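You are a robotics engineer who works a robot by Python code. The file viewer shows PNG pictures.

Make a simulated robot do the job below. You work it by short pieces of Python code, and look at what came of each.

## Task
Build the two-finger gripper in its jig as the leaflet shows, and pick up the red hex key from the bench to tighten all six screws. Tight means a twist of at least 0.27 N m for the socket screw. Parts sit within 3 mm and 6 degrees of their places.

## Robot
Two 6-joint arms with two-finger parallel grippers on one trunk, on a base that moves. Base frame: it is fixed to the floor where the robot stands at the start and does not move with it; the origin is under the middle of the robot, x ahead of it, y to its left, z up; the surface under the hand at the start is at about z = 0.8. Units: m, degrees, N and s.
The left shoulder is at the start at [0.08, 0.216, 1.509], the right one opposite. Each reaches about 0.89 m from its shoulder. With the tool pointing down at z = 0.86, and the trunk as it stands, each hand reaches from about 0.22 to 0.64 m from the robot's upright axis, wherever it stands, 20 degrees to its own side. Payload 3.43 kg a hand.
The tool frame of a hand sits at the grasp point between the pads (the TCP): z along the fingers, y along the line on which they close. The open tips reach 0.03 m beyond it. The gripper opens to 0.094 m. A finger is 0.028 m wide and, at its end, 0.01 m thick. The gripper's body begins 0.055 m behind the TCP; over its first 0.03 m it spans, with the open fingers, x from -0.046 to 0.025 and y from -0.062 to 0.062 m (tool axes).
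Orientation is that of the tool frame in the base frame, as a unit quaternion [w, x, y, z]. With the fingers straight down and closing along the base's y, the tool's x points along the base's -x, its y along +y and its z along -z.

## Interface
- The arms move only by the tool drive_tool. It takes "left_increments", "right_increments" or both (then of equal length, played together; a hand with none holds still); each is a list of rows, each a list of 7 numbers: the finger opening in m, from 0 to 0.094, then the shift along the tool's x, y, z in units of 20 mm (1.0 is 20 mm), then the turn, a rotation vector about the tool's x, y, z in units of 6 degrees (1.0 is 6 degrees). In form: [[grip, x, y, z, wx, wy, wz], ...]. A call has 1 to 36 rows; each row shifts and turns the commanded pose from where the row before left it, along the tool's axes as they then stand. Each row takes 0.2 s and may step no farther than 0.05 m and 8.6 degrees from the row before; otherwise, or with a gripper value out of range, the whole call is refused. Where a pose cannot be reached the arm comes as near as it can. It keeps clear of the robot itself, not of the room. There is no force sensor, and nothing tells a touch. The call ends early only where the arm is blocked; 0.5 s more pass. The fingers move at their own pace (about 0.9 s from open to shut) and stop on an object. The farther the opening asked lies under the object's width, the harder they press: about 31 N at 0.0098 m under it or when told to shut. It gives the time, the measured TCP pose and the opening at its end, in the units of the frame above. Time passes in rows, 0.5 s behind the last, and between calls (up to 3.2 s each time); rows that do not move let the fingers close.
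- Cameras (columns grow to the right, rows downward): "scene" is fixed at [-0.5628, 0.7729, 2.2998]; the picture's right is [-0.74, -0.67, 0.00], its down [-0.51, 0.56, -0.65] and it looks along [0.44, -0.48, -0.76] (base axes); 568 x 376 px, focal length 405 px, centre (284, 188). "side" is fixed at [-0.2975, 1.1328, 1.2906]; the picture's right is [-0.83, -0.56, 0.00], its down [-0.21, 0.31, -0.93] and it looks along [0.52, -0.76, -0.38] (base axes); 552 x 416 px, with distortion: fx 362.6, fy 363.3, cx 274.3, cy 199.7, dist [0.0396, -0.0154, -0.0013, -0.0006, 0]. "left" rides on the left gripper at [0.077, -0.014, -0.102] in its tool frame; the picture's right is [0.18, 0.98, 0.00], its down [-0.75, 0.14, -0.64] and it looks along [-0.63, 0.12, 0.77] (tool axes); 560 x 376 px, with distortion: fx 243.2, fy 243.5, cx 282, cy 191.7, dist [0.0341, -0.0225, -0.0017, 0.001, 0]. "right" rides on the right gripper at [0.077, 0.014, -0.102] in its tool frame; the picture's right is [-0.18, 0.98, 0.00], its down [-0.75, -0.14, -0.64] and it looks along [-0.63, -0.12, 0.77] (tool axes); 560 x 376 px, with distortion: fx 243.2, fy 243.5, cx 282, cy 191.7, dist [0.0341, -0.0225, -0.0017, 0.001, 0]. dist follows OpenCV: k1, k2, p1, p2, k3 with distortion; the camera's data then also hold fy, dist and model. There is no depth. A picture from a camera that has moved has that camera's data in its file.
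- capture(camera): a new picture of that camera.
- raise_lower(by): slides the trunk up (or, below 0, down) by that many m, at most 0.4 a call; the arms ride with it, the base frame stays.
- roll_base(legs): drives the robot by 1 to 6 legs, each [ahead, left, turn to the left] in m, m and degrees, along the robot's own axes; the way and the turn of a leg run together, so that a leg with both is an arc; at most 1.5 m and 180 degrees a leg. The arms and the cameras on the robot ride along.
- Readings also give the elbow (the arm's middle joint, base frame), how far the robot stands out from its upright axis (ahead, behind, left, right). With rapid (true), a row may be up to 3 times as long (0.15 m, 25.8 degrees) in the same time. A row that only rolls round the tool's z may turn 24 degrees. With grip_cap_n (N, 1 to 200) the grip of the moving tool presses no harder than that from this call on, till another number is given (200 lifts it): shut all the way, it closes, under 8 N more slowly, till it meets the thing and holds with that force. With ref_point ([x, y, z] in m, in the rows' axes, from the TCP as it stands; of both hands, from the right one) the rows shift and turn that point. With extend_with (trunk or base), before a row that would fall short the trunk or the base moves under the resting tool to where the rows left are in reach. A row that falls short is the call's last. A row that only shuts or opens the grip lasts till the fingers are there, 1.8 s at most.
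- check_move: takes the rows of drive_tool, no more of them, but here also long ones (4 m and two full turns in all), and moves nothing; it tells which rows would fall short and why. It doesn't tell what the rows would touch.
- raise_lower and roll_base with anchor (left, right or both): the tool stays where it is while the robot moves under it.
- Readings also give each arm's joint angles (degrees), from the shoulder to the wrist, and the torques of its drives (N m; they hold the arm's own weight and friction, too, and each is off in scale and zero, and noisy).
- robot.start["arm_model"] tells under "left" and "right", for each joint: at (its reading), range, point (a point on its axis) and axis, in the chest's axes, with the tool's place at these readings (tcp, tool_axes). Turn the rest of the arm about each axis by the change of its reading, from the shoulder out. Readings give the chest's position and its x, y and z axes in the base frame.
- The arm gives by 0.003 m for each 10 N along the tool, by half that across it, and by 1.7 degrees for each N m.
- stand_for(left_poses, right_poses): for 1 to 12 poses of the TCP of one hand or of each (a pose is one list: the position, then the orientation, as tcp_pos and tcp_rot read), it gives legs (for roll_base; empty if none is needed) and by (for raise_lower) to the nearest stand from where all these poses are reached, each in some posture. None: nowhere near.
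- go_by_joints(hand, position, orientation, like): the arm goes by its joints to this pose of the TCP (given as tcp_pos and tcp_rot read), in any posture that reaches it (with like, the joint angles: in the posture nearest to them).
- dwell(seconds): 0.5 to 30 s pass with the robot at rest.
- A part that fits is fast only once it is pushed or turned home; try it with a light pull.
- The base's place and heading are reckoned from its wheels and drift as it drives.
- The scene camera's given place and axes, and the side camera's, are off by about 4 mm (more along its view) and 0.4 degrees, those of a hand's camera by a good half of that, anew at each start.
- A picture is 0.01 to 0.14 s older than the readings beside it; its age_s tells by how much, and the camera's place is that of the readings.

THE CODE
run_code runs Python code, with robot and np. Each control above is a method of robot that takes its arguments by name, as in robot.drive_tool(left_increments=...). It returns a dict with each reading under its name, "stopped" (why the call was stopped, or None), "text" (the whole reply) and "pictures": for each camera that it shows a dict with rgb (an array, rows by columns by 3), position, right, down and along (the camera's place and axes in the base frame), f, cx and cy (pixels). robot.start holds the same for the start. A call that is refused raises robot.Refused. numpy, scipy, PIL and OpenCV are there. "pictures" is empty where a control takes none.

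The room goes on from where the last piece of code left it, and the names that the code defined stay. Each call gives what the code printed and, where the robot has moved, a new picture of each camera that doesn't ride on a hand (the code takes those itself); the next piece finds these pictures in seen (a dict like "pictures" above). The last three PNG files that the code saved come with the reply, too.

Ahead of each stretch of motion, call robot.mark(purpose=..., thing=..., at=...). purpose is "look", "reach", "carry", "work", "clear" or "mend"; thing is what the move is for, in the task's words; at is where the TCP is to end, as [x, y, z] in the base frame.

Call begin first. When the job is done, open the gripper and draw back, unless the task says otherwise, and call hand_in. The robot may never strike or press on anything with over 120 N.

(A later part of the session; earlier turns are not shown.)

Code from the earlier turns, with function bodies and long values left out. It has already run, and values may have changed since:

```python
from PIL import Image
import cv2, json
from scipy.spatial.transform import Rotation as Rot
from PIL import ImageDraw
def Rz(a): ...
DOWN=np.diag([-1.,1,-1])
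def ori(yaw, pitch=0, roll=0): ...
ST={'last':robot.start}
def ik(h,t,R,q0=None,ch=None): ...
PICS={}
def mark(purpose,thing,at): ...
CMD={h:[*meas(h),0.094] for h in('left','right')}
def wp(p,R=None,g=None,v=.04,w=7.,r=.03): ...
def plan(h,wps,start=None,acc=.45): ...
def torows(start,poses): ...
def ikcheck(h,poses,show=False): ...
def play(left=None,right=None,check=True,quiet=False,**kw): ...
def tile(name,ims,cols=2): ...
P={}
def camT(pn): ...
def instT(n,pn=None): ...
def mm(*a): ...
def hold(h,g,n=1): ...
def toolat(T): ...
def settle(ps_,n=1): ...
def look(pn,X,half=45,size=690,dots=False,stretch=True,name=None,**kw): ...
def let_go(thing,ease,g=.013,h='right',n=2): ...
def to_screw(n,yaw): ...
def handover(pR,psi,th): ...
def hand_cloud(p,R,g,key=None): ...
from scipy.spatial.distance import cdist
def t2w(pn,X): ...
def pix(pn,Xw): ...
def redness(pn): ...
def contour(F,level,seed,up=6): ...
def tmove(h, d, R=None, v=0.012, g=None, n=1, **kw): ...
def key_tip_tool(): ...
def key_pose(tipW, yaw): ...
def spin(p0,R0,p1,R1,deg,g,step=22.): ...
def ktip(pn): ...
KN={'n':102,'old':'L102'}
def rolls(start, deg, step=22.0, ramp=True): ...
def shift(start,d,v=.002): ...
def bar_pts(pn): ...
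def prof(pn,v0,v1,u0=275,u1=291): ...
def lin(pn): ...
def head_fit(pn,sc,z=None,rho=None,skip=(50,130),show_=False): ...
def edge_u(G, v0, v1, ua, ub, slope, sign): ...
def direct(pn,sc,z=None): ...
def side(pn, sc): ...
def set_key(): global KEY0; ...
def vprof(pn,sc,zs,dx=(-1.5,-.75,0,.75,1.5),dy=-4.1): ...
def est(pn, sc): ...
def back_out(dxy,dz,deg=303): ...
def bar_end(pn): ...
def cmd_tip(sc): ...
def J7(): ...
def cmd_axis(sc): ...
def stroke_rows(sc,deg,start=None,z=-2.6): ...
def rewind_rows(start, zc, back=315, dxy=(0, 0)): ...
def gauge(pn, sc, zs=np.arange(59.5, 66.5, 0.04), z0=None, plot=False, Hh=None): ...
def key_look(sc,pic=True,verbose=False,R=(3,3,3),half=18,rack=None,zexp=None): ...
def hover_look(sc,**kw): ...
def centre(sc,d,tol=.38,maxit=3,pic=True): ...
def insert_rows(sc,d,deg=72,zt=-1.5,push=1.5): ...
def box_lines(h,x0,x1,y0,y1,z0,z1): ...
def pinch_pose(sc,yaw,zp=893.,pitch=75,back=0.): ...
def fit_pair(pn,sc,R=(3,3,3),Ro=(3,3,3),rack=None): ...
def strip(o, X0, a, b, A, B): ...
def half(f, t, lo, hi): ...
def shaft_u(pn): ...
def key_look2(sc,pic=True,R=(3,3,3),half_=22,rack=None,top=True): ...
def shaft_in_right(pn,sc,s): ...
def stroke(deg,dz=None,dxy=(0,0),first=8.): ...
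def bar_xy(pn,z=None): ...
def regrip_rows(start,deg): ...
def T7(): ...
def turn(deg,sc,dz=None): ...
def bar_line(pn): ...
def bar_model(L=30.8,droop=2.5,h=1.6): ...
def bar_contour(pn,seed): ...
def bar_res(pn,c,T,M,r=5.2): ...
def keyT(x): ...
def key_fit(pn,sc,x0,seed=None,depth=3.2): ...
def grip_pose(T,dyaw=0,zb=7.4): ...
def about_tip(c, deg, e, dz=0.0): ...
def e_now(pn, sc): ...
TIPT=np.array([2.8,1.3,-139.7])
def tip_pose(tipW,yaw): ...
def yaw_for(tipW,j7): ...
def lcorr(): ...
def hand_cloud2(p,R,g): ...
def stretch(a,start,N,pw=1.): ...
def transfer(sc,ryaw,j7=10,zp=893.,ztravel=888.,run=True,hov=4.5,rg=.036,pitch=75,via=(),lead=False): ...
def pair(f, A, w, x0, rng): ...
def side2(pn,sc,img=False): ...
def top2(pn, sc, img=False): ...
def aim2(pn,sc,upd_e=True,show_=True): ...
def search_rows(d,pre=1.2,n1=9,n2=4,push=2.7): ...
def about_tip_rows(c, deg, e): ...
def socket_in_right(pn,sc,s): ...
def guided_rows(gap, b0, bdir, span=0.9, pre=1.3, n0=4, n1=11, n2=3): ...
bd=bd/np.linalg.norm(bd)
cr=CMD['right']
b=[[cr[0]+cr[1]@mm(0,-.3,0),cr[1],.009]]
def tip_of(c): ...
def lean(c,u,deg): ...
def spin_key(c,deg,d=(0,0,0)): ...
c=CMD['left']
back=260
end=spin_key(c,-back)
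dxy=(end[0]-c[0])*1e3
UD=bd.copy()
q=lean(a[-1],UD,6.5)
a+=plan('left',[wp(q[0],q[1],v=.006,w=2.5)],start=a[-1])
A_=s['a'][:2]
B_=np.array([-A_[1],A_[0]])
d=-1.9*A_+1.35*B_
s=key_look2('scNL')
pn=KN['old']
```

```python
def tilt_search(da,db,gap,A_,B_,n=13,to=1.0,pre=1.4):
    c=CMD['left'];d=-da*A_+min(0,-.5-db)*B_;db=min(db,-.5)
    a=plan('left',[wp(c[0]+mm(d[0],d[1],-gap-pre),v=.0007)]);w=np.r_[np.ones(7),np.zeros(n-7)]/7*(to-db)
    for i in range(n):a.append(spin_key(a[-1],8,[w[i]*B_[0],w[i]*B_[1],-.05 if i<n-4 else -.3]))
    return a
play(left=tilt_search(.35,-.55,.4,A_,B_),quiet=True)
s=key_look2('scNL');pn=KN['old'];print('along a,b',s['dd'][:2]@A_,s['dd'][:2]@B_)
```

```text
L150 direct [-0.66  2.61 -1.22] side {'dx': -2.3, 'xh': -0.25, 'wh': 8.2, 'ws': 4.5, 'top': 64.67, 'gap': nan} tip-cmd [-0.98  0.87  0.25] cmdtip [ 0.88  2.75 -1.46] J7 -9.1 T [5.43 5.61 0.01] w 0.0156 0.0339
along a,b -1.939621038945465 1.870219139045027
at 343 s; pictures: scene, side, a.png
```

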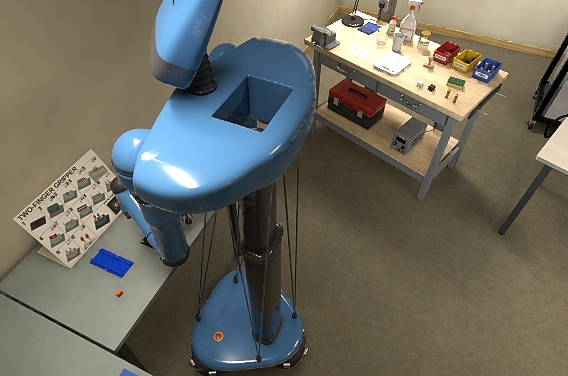

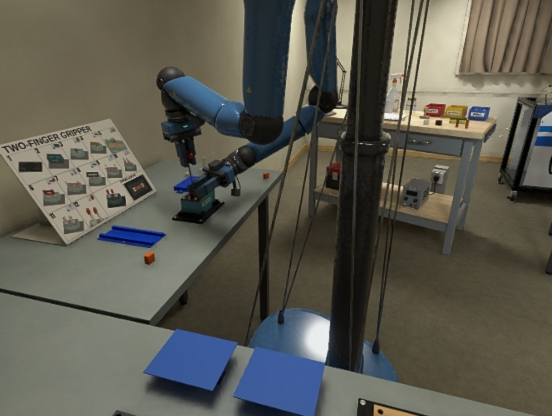

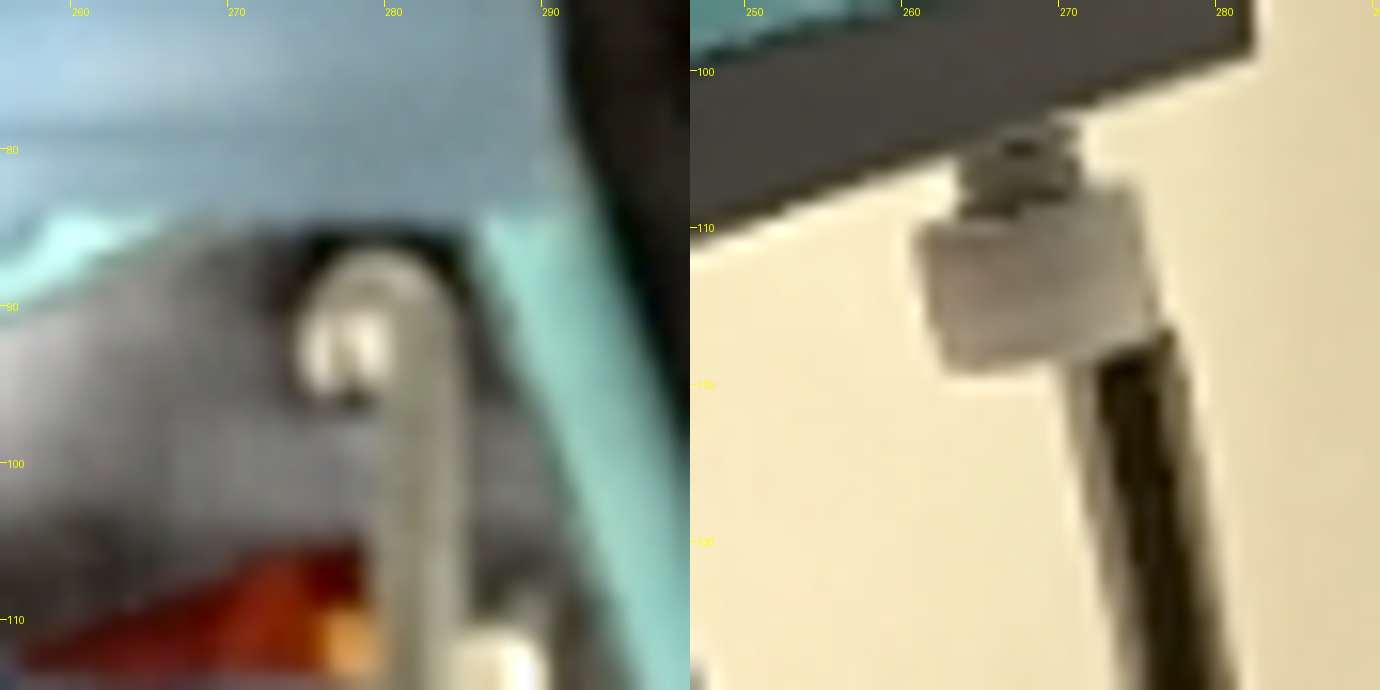

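```python
def rectify(pn,c,half=5.,n=200,dz=-.4):
    A=np.linspace(-half,half,n);S=strip(pn,np.array(c)+[0,0,dz],np.array([0,-1.,0]),np.array([-1.,0,0]),A,A);return S,A   # up = +x, left = +y
cands={}
for k,p in PICS.items():
    if p.get('cam')=='right' and 'see' in p and 'tray' in p['see'] and k+'.x' in P:
        for n in('sf0','sf1','sf2','sf3','sn2','sn3'):
            if n in p['see']:
                X=instT(n)[0];uv=pix(k,X)[0];D=np.linalg.norm(X-camT(k)[0])
                if 10<uv[0]<550 and 8<uv[1]<150 and D<165:cands.setdefault(n,[]).append((k,round(D)))
print(cands)
ims=[]
for n in('sf0','sf1','sf3','sn2','sn3'):
    row=sorted(cands[n],key=lambda x:x[1])[:6]
    for k,D in row+[(None,0)]*(6-len(row)):
        if k is None:ims.append(Image.new('RGB',(200,200)));continue
        S,A=rectify(k,instT(n)[0]);g=S.mean(2);lo,hi=np.percentile(g[50:150,50:150],[1,99]);im=Image.fromarray(np.clip((g-lo)/(hi-lo)*255,0,255).astype(np.uint8)).convert('RGB');ImageDraw.Draw(im).text((2,2),n+' '+k,fill=(255,255,0));ims.append(im)
tile('a.png',ims,cols=6)
```

```text
{'sf0': [('R72', 159)], 'sf1': [('R72', 151), ('R73', 138), ('R79', 159)], 'sf2': [('R72', 152), ('R73', 138), ('R79', 155), ('R80', 142), ('R84', 159)], 'sf3': [('R79', 159), ('R80', 146), ('R88', 160)], 'sn2': [('R79', 144), ('R80', 130), ('R84', 146), ('R85', 133), ('R88', 144), ('R89', 131)], 'sn3': [('R84', 154), ('R85', 142), ('R88', 156), ('R89', 142)]}
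at 343 s; pictures: a.png
```

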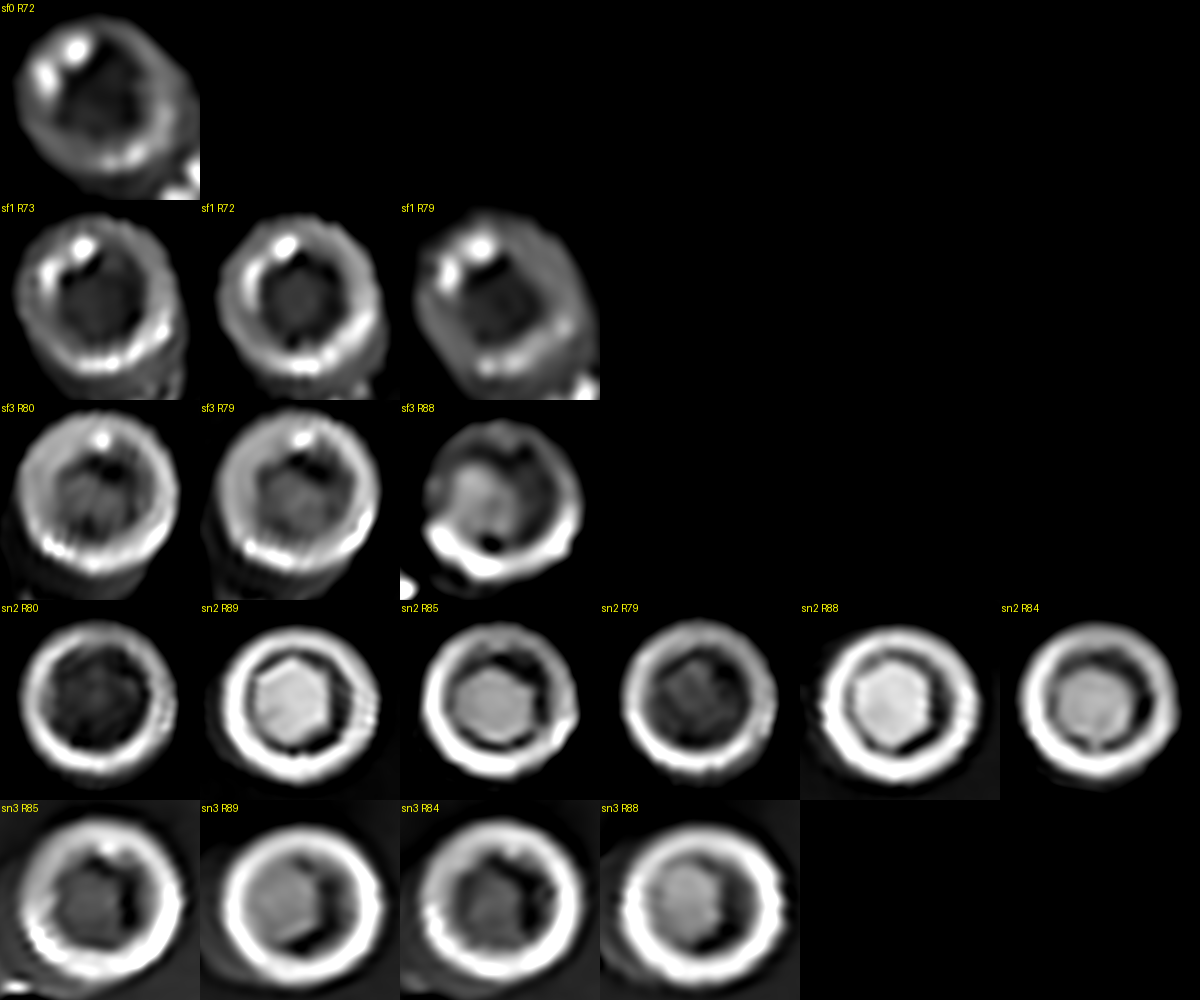

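```python
import inspect
print(CMD['left'],CMD['right'])
print(ST['last']['text'])
tile('a.png',[look('L150',instT('scNL')[0],half=30),look('L150o',instT('scNL')[0],half=30)])
Image.fromarray(PICS['L150']['rgb']).resize((1120,752)).save('b.png')
Image.fromarray(PICS['L150o']['rgb']).resize((1120,752)).save('c.png')
```

```text
[array([0.3773, 0.0736, 1.0092]), array([[-0.8331,  0.551 , -0.0481],
       [ 0.5529,  0.8269, -0.1026],
       [-0.0167, -0.1121, -0.9936]]), 0] [array([0.3605, 0.0377, 0.9028]), array([[-0.1097, -0.9063,  0.4081],
       [-0.2346,  0.4226,  0.8754],
       [-0.9659,  0.0003, -0.259 ]]), 0.034]
t: 343.2
left_tcp_pos: [0.4923, 0.4338, 1.0109]
left_tcp_rot: [0.003, 0.138, 0.989, -0.055]
left_gripper_width: 0.0156
left_joint angles: [-23.0, -2.7, 0.0, 112.0, 6.7, -109.4, -9.1]
left_joint torques: [-0.58, 5.43, 0.01, 5.61, 0.13, 0.3, 0.01]
left_elbow: [0.1852, 0.4815, 1.1418]
right_tcp_pos: [0.4889, 0.3956, 0.9032]
right_tcp_rot: [0.456, -0.525, 0.596, 0.402]
right_gripper_width: 0.0339
right_joint angles: [-19.0, -13.7, 0.0, 73.7, 99.3, -44.1, -117.7]
right_joint torques: [-0.08, 2.94, 0.72, 6.16, 0.49, -0.31, 0.05]
right_elbow: [0.2588, 0.0456, 1.1485]
left joints allow a turn about the tool's z of: [160.0, -180.0]
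trunk travel left (down, up): [-0.84, 0.0]
robot x, y, heading: [0.1549, 0.2475, 18.5]
stands out: [0.437, 0.379, 0.371, 0.329]
chest position: [0.1552, 0.2533, 1.5078]
chest axes: [[0.949, 0.3151, 0.0002], [-0.3151, 0.949, 0.0], [-0.0002, -0.0001, 1.0]]
at 343 s; pictures: a.png, b.png, c.png
```

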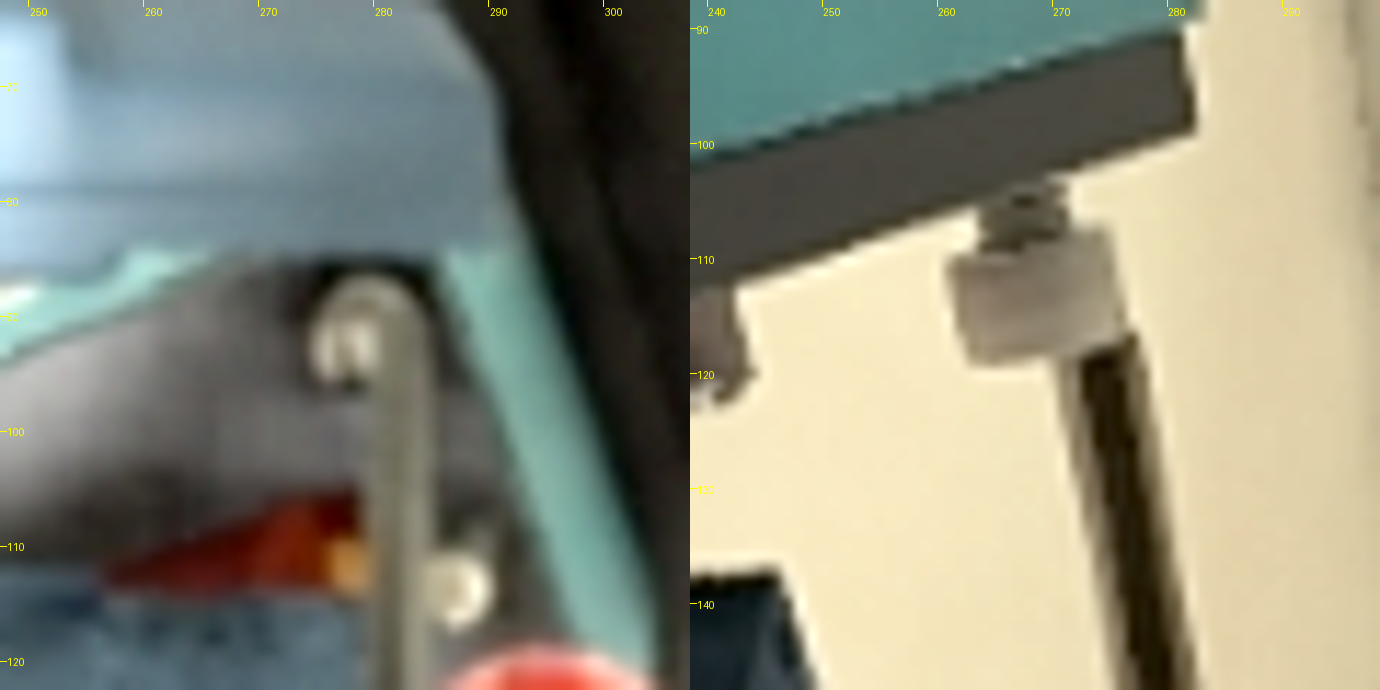

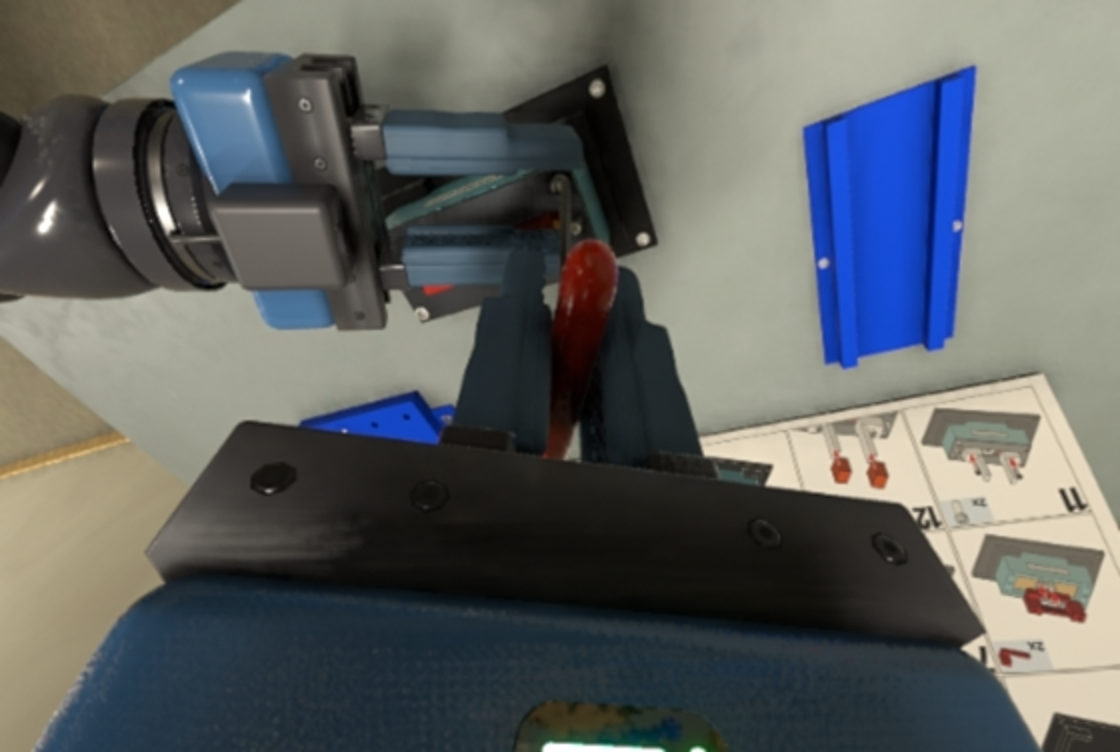

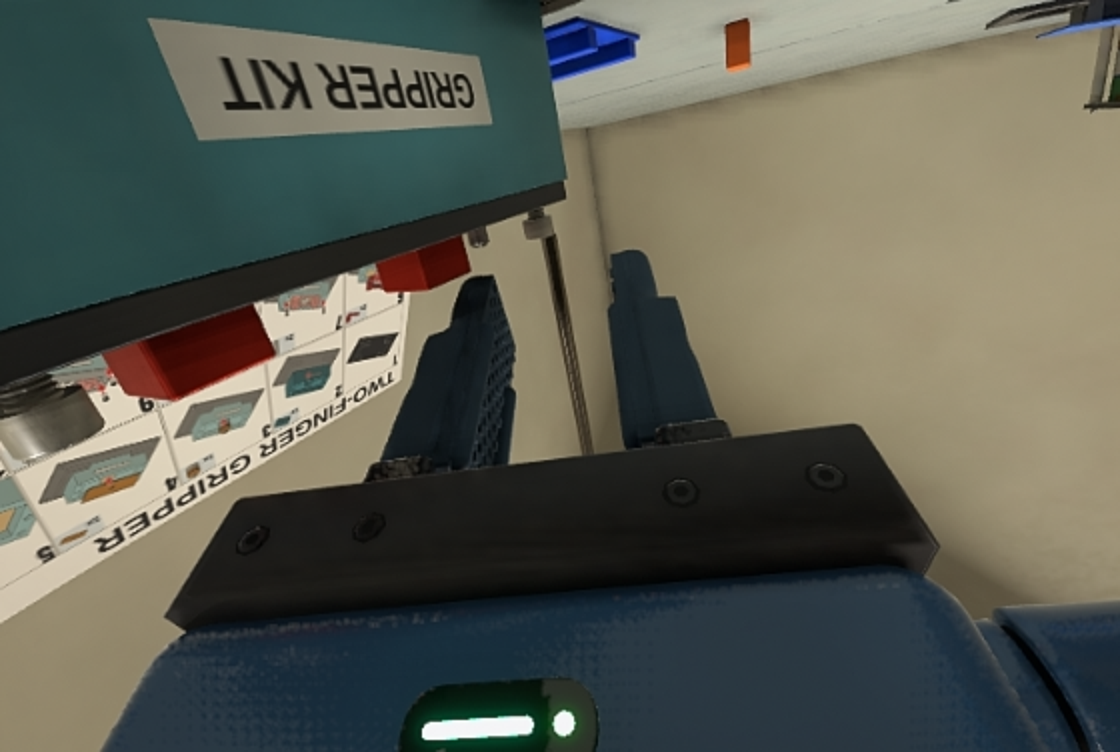

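```python
def tilt_pose(tipW,yaw,th):
    # key leaning by th toward the left camera's side (azimuth yaw+180); the corner on that side leads
    u=-np.array([np.cos(np.radians(yaw)),np.sin(np.radians(yaw)),0]);M=Rot.from_rotvec(np.radians(th)*np.array([-u[1],u[0],0])).as_matrix()
    R=M@Rz(yaw)@DOWN;return [mm(np.array(tipW,float)-R@DOWN@TIPT),R,0],u
def tip_path(c,R1,t1,n):
    t0=tip_of(c);rv=Rot.from_matrix(c[1].T@R1).as_rotvec();out=[]
    w=np.ones(n)
    if n>2:w[0]=w[-1]=.55
    for f in np.cumsum(w)/w.sum():
        R=c[1]@Rot.from_rotvec(rv*f).as_matrix();out.append([mm(t0+(np.array(t1)-t0)*f-R@DOWN@TIPT),R,c[2]])
    return out
keyL=[[x,0,-8] for x in(-36,-18,18,36)]+[[0,0,z] for z in range(0,139,10)]
sc='scNL';S0=instT(sc)[0];print(S0, camT('L150o')[0])
c=CMD['left'];q,u=tilt_pose(S0+[0,0,4.2],75,12);q[0]=q[0]+mm(u*-.6)
a=plan('left',[wp(c[0]+mm(0,0,6),v=.003)])
a+=tip_path(a[-1],q[1],tip_of(q),15);a=settle(a)
cr=CMD['right'];pr=cr[0]+cr[1]@mm(0,-1.1,0)
print([int(cdist(hand_cloud2(*cr),hand_cloud(*x,keyL)).min()) for x in a]);print(ikcheck('left',a),ik('left',q[0],q[1],[-30,10,0,100,0,-105,90])[0].round(0))
print(np.abs(np.array(torows(c,a))[:,1:]).max(0))
```

```text
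[370.6467  55.7284 871.8061] [295.6448 -64.0645 854.0597]
[16, 17, 17, 17, 17, 16, 16, 15, 15, 15, 15, 15, 16, 17, 16, 16, 15, 15, 15]
9.433879774014968e-12 [ -41.    2.    0.  107.  -12. -113.  111.]
[0.116  0.1675 0.1078 0.1968 0.1608 1.2728]
at 343 s; pictures: none, as the robot has not moved
```

```python
mark('mend','red hex key',a[-1][0]);b=[[cr[0]+(pr-cr[0])*min(1,(i+1)/4),cr[1],cr[2]] for i in range(len(a))]
play(left=a,right=b,quiet=True);KN['obs_same']=False
s=key_look2(sc);print(s['a'],socket_in_right('L%d'%KN['n'],sc,s))
```

```text
L151 direct [-0.75 -1.09  3.49] side {'dx': -0.01, 'xh': -0.25, 'wh': 8.1, 'ws': 4.6, 'top': 64.59, 'gap': 3.98} tip-cmd [-0.9  -0.68 -0.79] cmdtip [-0.31  0.29  4.28] J7 111.7 T [ 8.95  6.84 -0.04] w 0.0156 0.0339
[ 0.8535 -0.5211  0.    ] [ 3.9975  0.442  23.0097]
at 347 s; pictures: scene, side, a.png
```

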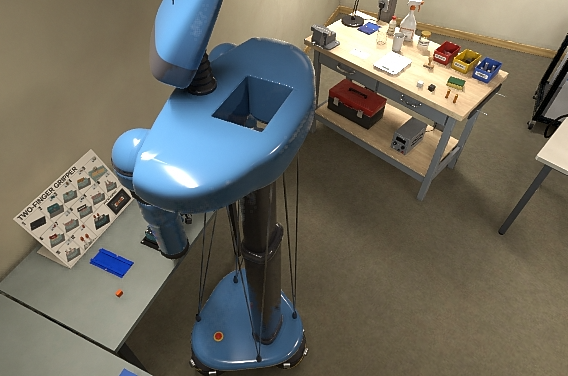

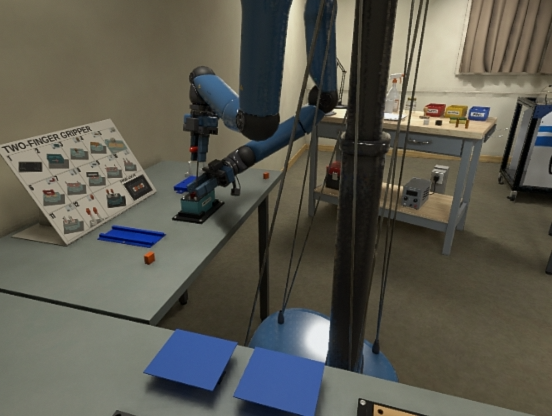

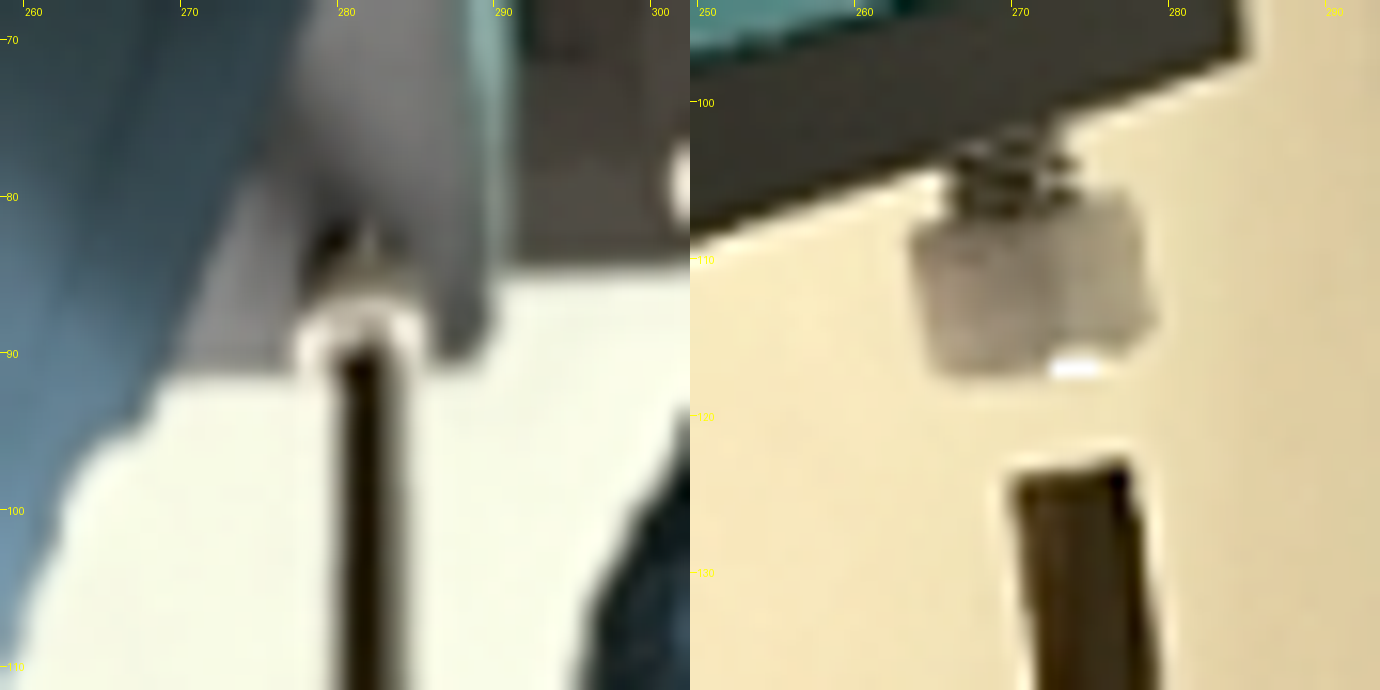

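```python
w_=np.array([-u[1],u[0],0]);print(u,w_)
def slow(d,v=.0007,n=1):
    c=CMD['left'];return settle(plan('left',[wp(c[0]+mm(np.array(d,float)),v=v)]),n)
def rep(s,u,th):
    w=np.array([-u[1],u[0],0]);dd=s['dd'];ax=s['dx']-4.25*np.tan(np.radians(th))*(u@s['a']);lw=(ax-(dd@u)*(u@s['a']))/(w@s['a'])
    print('along %.2f lat(direct) %.2f lat(side) %.2f z %.2f'%(dd@u,dd@w,lw,dd[2]));return dd@u,lw,dd[2]
rep(s,u,12)
mark('work','red hex key',CMD['left'][0]+mm(0,0,-5))
play(left=slow(u*-1.9+w_*.5+[0,0,-2.6]),quiet=True);s=key_look2(sc);rep(s,u,12)
```

```text
[-0.2588 -0.9659 -0.    ] [ 0.9659 -0.2588  0.    ]
along 1.25 lat(direct) -0.44 lat(side) -0.64 z 3.49
L152 direct [ 0.49 -0.65  0.22] side {'dx': 0.55, 'xh': -0.25, 'wh': 8.2, 'ws': 4.2, 'top': 64.61, 'gap': 0.77} tip-cmd [-0.24 -0.62 -1.42] cmdtip [0.79 2.07 1.65] J7 111.3 T [ 8.73  7.25 -0.03] w 0.0156 0.0339
along 0.51 lat(direct) 0.64 lat(side) 0.16 z 0.22
at 348 s; pictures: scene, side, a.png
```

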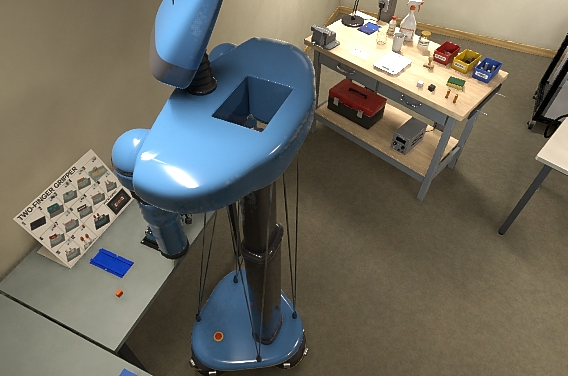

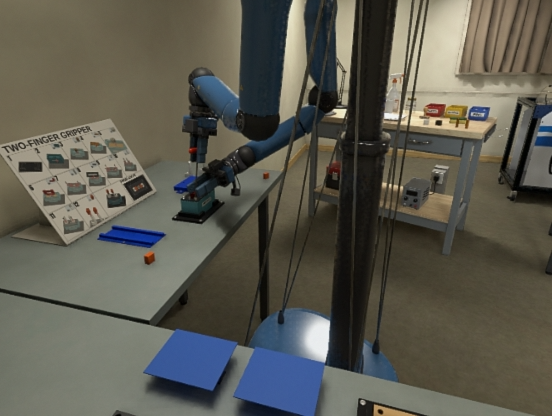

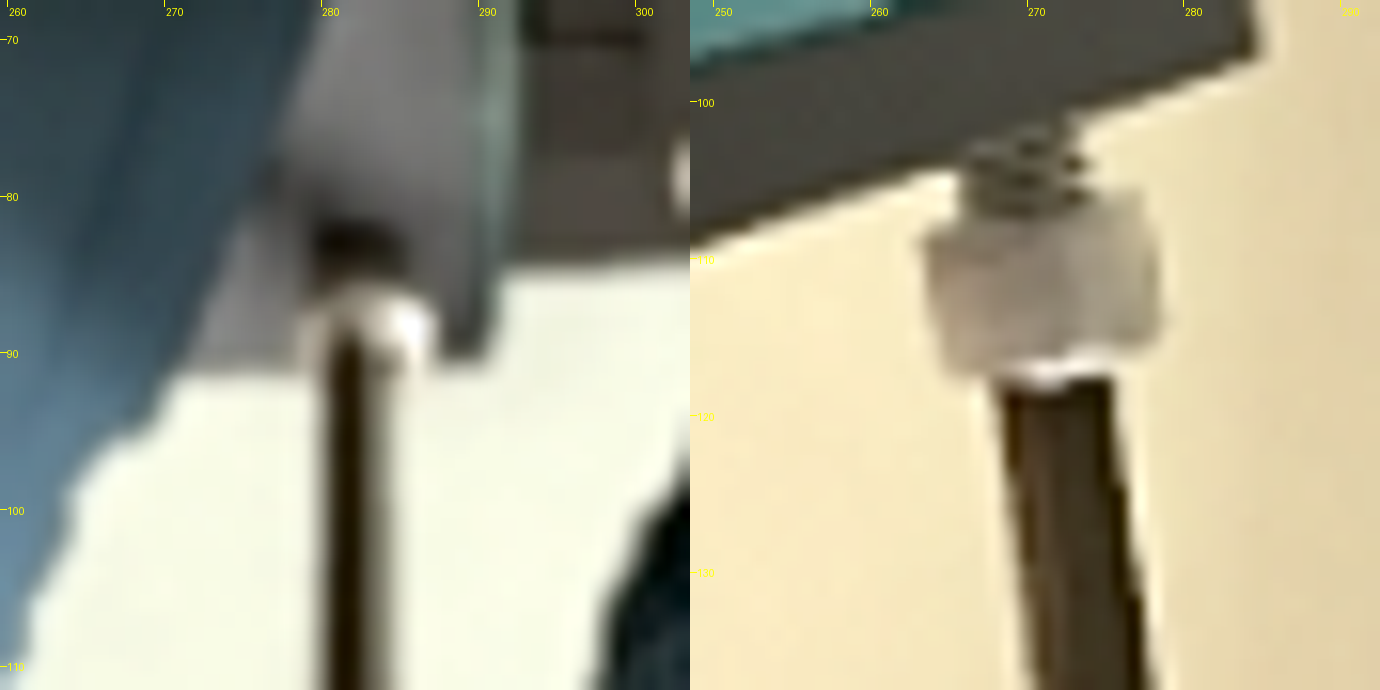

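```python
def rep(s,u,th):
    pn='L%d'%KN['n'];w=np.array([-u[1],u[0],0]);dd=t2w(pn,TIPT)-instT(sc)[0];ax=s['dx']-4.25*np.tan(np.radians(th))*(u@s['a']);lw=(ax-(dd@u)*(u@s['a']))/(w@s['a'])
    print('along %.2f lat(fit) %.2f lat(side) %.2f z %.2f'%(dd@u,dd@w,lw,dd[2]));return dd@u,lw,dd[2]
rep(s,u,12)
play(left=slow(u*.8+w_*-.65+[0,0,-.15],v=.0004),quiet=True);s=key_look2(sc);rep(s,u,12)
```

```text
along -1.54 lat(fit) 0.17 lat(side) 0.76 z 0.22
L153 direct [ 0.12 -0.83 -0.06] side {'dx': 0.21, 'xh': -0.25, 'wh': 8.2, 'ws': 4.3, 'top': 64.61, 'gap': 0.75} tip-cmd [-0.16 -0.42 -1.57] cmdtip [0.01 1.31 1.5 ] J7 111.4 T [ 8.45  7.08 -0.02] w 0.0156 0.0339
along -0.82 lat(fit) -0.37 lat(side) 0.20 z -0.06
at 349 s; pictures: scene, side, a.png
```

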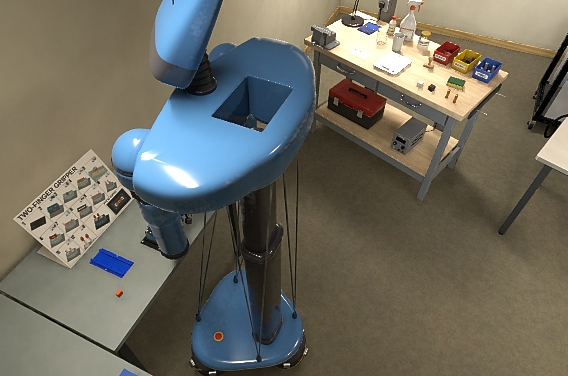

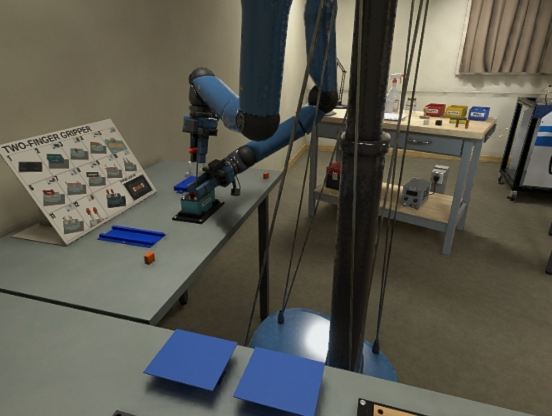

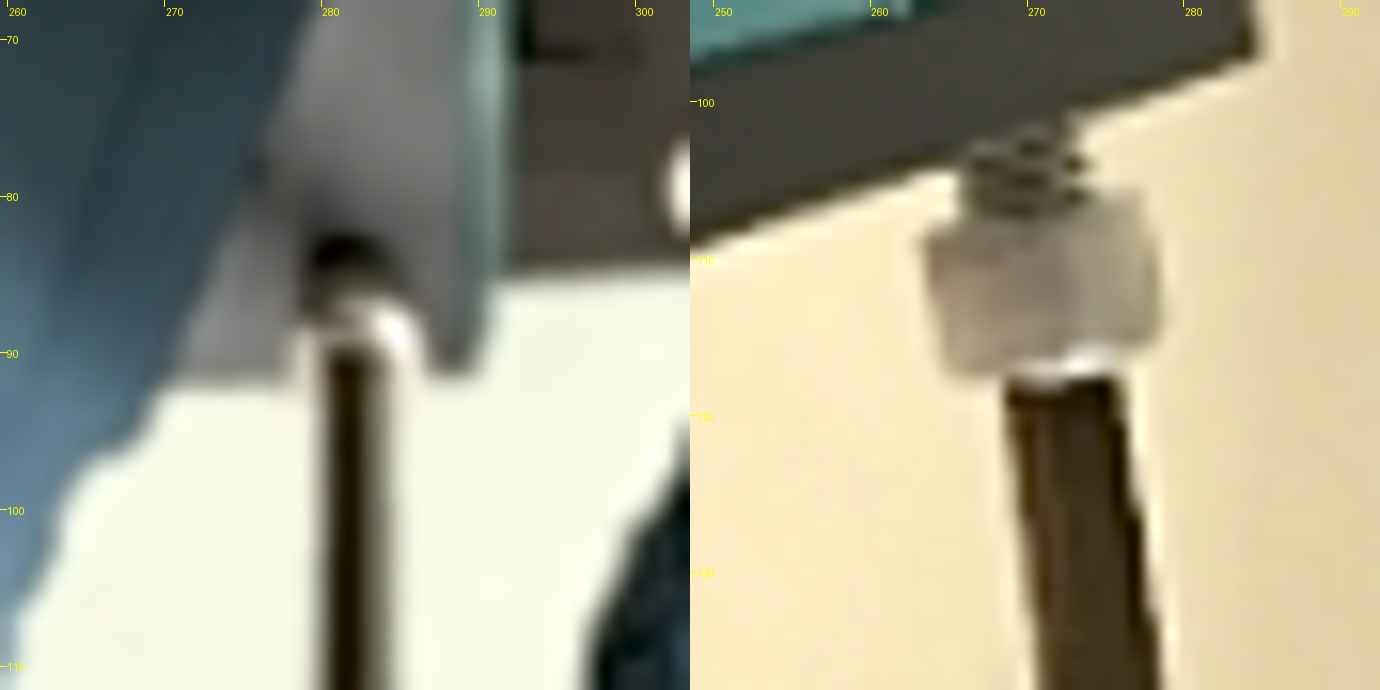

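```python
c=CMD['left'];a=plan('left',[wp(c[0]+mm(u*.2+w_*-.15+[0,0,-1.0]),v=.0005,r=0),wp(c[0]+mm(u*1.6+w_*-.2+[0,0,-1.6]),v=.0005,r=0),wp(c[0]+mm(u*1.7+w_*-.2+[0,0,-2.8]),v=.0006)])
play(left=settle(a),quiet=True);s=key_look2(sc);rep(s,u,12)
```

```text
L154 direct [-0.39 -1.82 -1.15] side {'dx': 0.24, 'xh': -0.25, 'wh': 8.2, 'ws': 4.3, 'top': 64.58, 'gap': 0.78} tip-cmd [0.08 0.68 0.12] cmdtip [-0.52 -0.38 -1.27] J7 111.9 T [7.3  6.68 0.02] w 0.0156 0.0339
along -0.18 lat(fit) -0.50 lat(side) 0.04 z -1.15
at 352 s; pictures: scene, side, a.png
```

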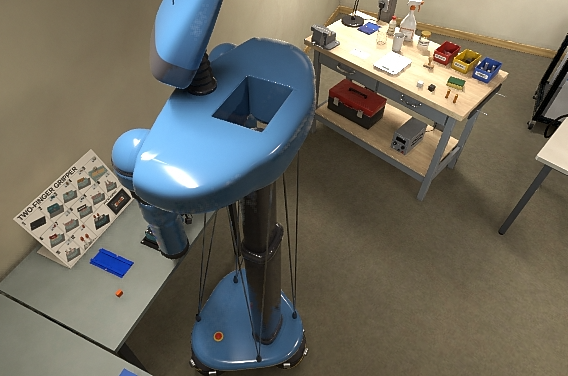

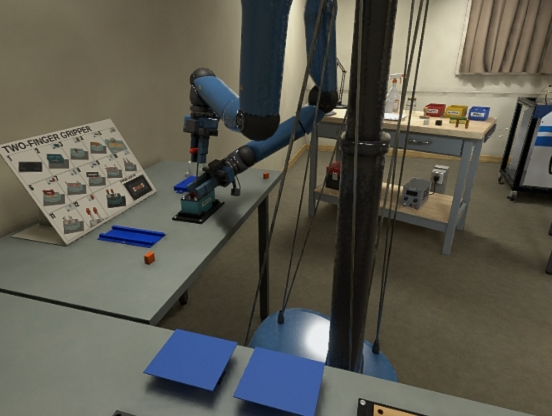

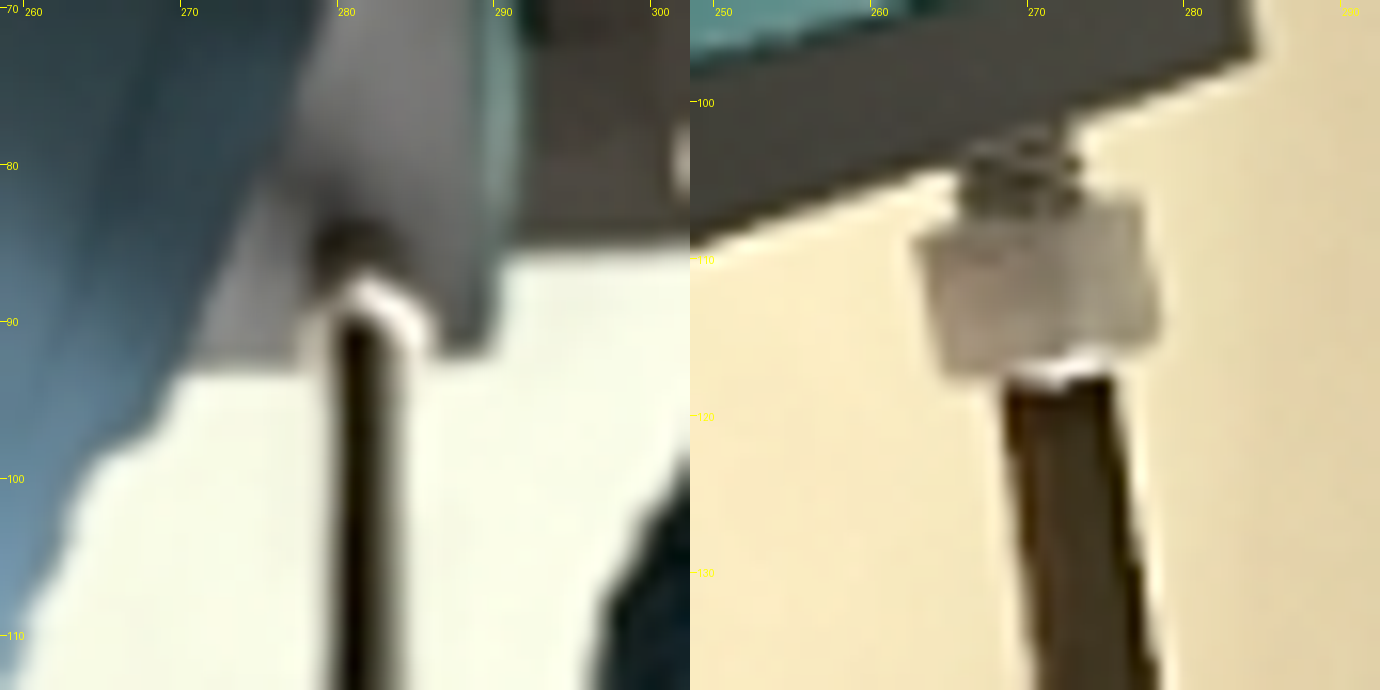

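```python
c=CMD['left'];t=tip_of(c);a=tip_path(c,ori(75),t+[0,0,-1.7],7)
play(left=settle(a),quiet=True);s=key_look2(sc);rep(s,u,0)
```

```text
L155 direct [-0.58 -1.36 -1.12] side {'dx': 0.02, 'xh': -0.2, 'wh': 8.1, 'ws': 4.3, 'top': 64.65, 'gap': nan} tip-cmd [-0.28 -1.56  1.91] cmdtip [-0.37 -0.07 -3.03] J7 104.9 T [ 4.17  4.76 -0.03] w 0.0156 0.0339
along 1.74 lat(fit) -0.21 lat(side) -0.49 z -1.12
at 354 s; pictures: scene, side, a.png
```

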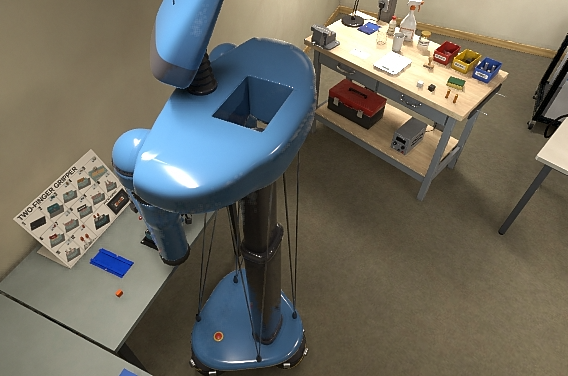

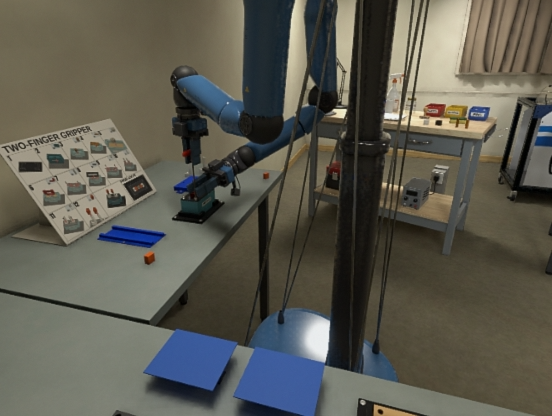

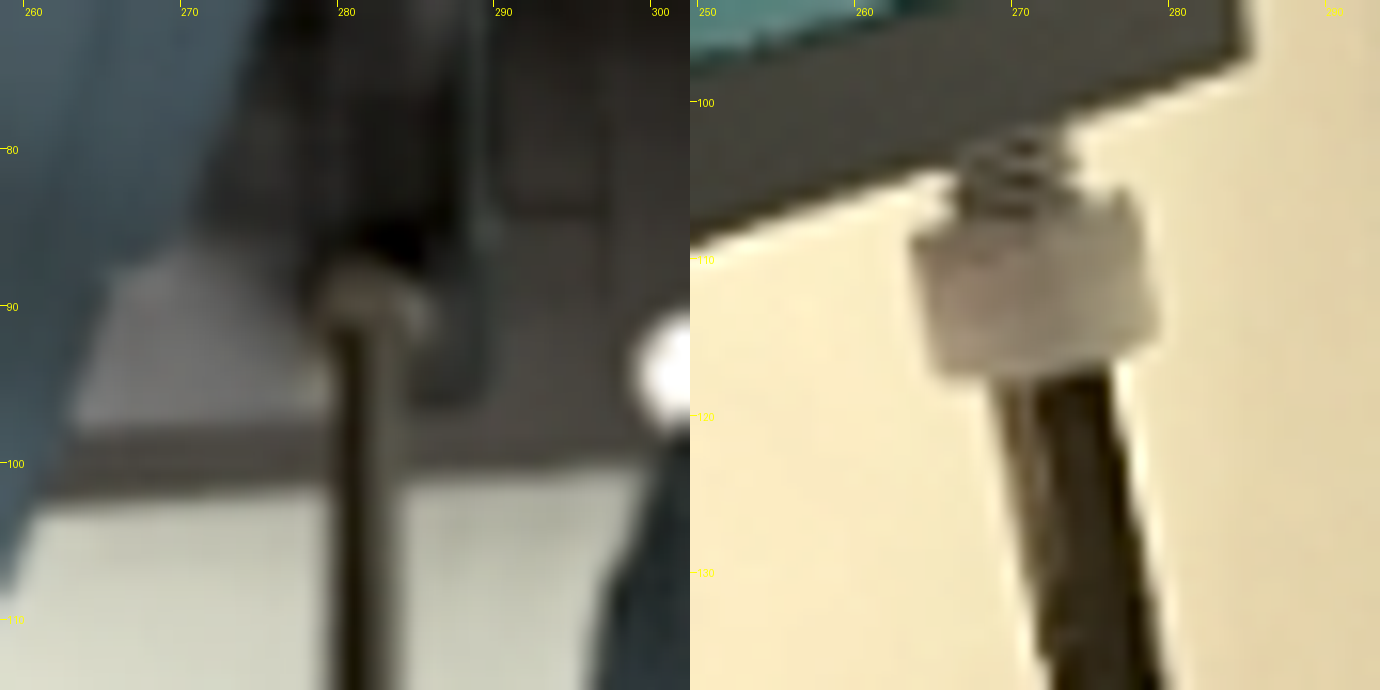

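```python
for k in range(118,156):
    pn='L%d'%k
    if pn in PICS and 'cmd' in PICS[pn] and 'houseT' in PICS[pn]:
        Hh=PICS[pn]['houseT'];t=Hh[1].T@(t2w(pn,TIPT)-Hh[0]);c=PICS[pn]['cmd'];ct=Hh[1].T@(c[0]*1e3+c[1]@DOWN@TIPT-Hh[0])
        print(pn,t.round(2),'tip-cmd',(t-ct).round(2),'g',c[2])
ims=[]
for pn in['L153','L154','L155']:
    S,A=rectify(pn,instT(sc)[0],half=8,n=460,dz=0);S=np.clip((S-S.min())/(np.percentile(S,90)-S.min())*255,0,255).astype(np.uint8).copy()
    cv2.circle(S,(230,230),int(4.1*460/16),(255,0,0),1);cv2.circle(S,(230,230),int(2.3*460/16),(0,255,0),1);ims.append(S)
Image.fromarray(np.hstack(ims)).save('a.png')
```

```text
L119 [ 22.04 -52.73  62.64] tip-cmd [ 0.11 -0.61  2.24] g 0
L120 [ 21.79 -53.63  62.86] tip-cmd [-0.26 -0.21  0.88] g 0
L121 [ 21.16 -50.54  62.95] tip-cmd [ 0.02  0.72 -1.15] g 0
L122 [ 20.74 -51.12  63.53] tip-cmd [-0.18  1.41 -1.11] g 0
L123 [ 21.31 -52.04  63.15] tip-cmd [ 0.04  1.28 -1.49] g 0
L124 [ 21.73 -54.26  62.79] tip-cmd [-0.41  0.11  3.  ] g 0
L125 [ 20.85 -53.06  63.7 ] tip-cmd [ 0.66  1.07 -0.61] g 0
L126 [ 21.23 -53.31  61.65] tip-cmd [-0.45  0.57 -0.63] g 0
L127 [ 21.3  -54.36  59.32] tip-cmd [-0.91  0.48 -0.4 ] g 0
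L128 [ 20.35 -53.27  58.62] tip-cmd [ 0.25  1.18 -0.61] g 0
L131 [ 21.03 -54.12  58.05] tip-cmd [ 0.61 -0.01 -1.18] g 0
L132 [ 20.96 -52.76  57.82] tip-cmd [ 0.53  0.15 -0.64] g 0
L133 [ 27.68 -49.12  56.93] tip-cmd [ 4.92  4.3  -0.97] g 0
L135 [ 21.98 -50.44  55.15] tip-cmd [ 0.22  1.16 -2.77] g 0.094
L136 [ 20.96 -52.48  59.37] tip-cmd [ 0.3   1.44 -2.51] g 0.045
L137 [ 22.07 -54.2   58.39] tip-cmd [-0.4  -0.07 -1.63] g 0
L138 [ 22.55 -54.12  58.52] tip-cmd [-0.61  0.17 -1.47] g 0
L139 [ 22.41 -54.36  58.07] tip-cmd [-0.73  0.06 -1.93] g 0
L140 [ 22.59 -53.21  58.44] tip-cmd [ 0.62 -1.15 -1.58] g 0
L141 [-23.72  53.75  69.08] tip-cmd [-0.74  0.66 -1.31] g 0
L142 [-21.18  52.86  65.47] tip-cmd [-0.74  0.68 -1.87] g 0
L143 [-19.56  53.47  64.25] tip-cmd [1.3  0.15 1.76] g 0
L144 [-19.86  51.29  64.98] tip-cmd [-0.42 -0.47 -2.58] g 0
L145 [-19.85  53.61  65.68] tip-cmd [ 0.12  0.08 -2.39] g 0
L146 [-21.93  53.8   63.59] tip-cmd [ 0.06  0.06 -0.17] g 0
L147 [-21.28  54.63  64.23] tip-cmd [-0.05 -0.31  0.48] g 0
L148 [-19.91  51.76  66.58] tip-cmd [-0.12 -0.38 -1.99] g 0
L149 [-20.73  53.77  64.57] tip-cmd [ 0.02 -0.68 -2.11] g 0
L150 [-20.96  56.95  63.46] tip-cmd [-0.99  0.86  0.25] g 0
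L151 [-22.06  52.95  68.08] tip-cmd [-0.9  -0.68 -0.79] g 0
L152 [-20.3   54.79  64.84] tip-cmd [-0.24 -0.62 -1.42] g 0
L153 [-21.    54.24  64.55] tip-cmd [-0.16 -0.42 -1.57] g 0
L154 [-21.29  53.65  63.44] tip-cmd [0.08 0.68 0.12] g 0
L155 [-21.49  51.71  63.53] tip-cmd [-0.28 -1.56  1.91] g 0
at 354 s; pictures: a.png
```

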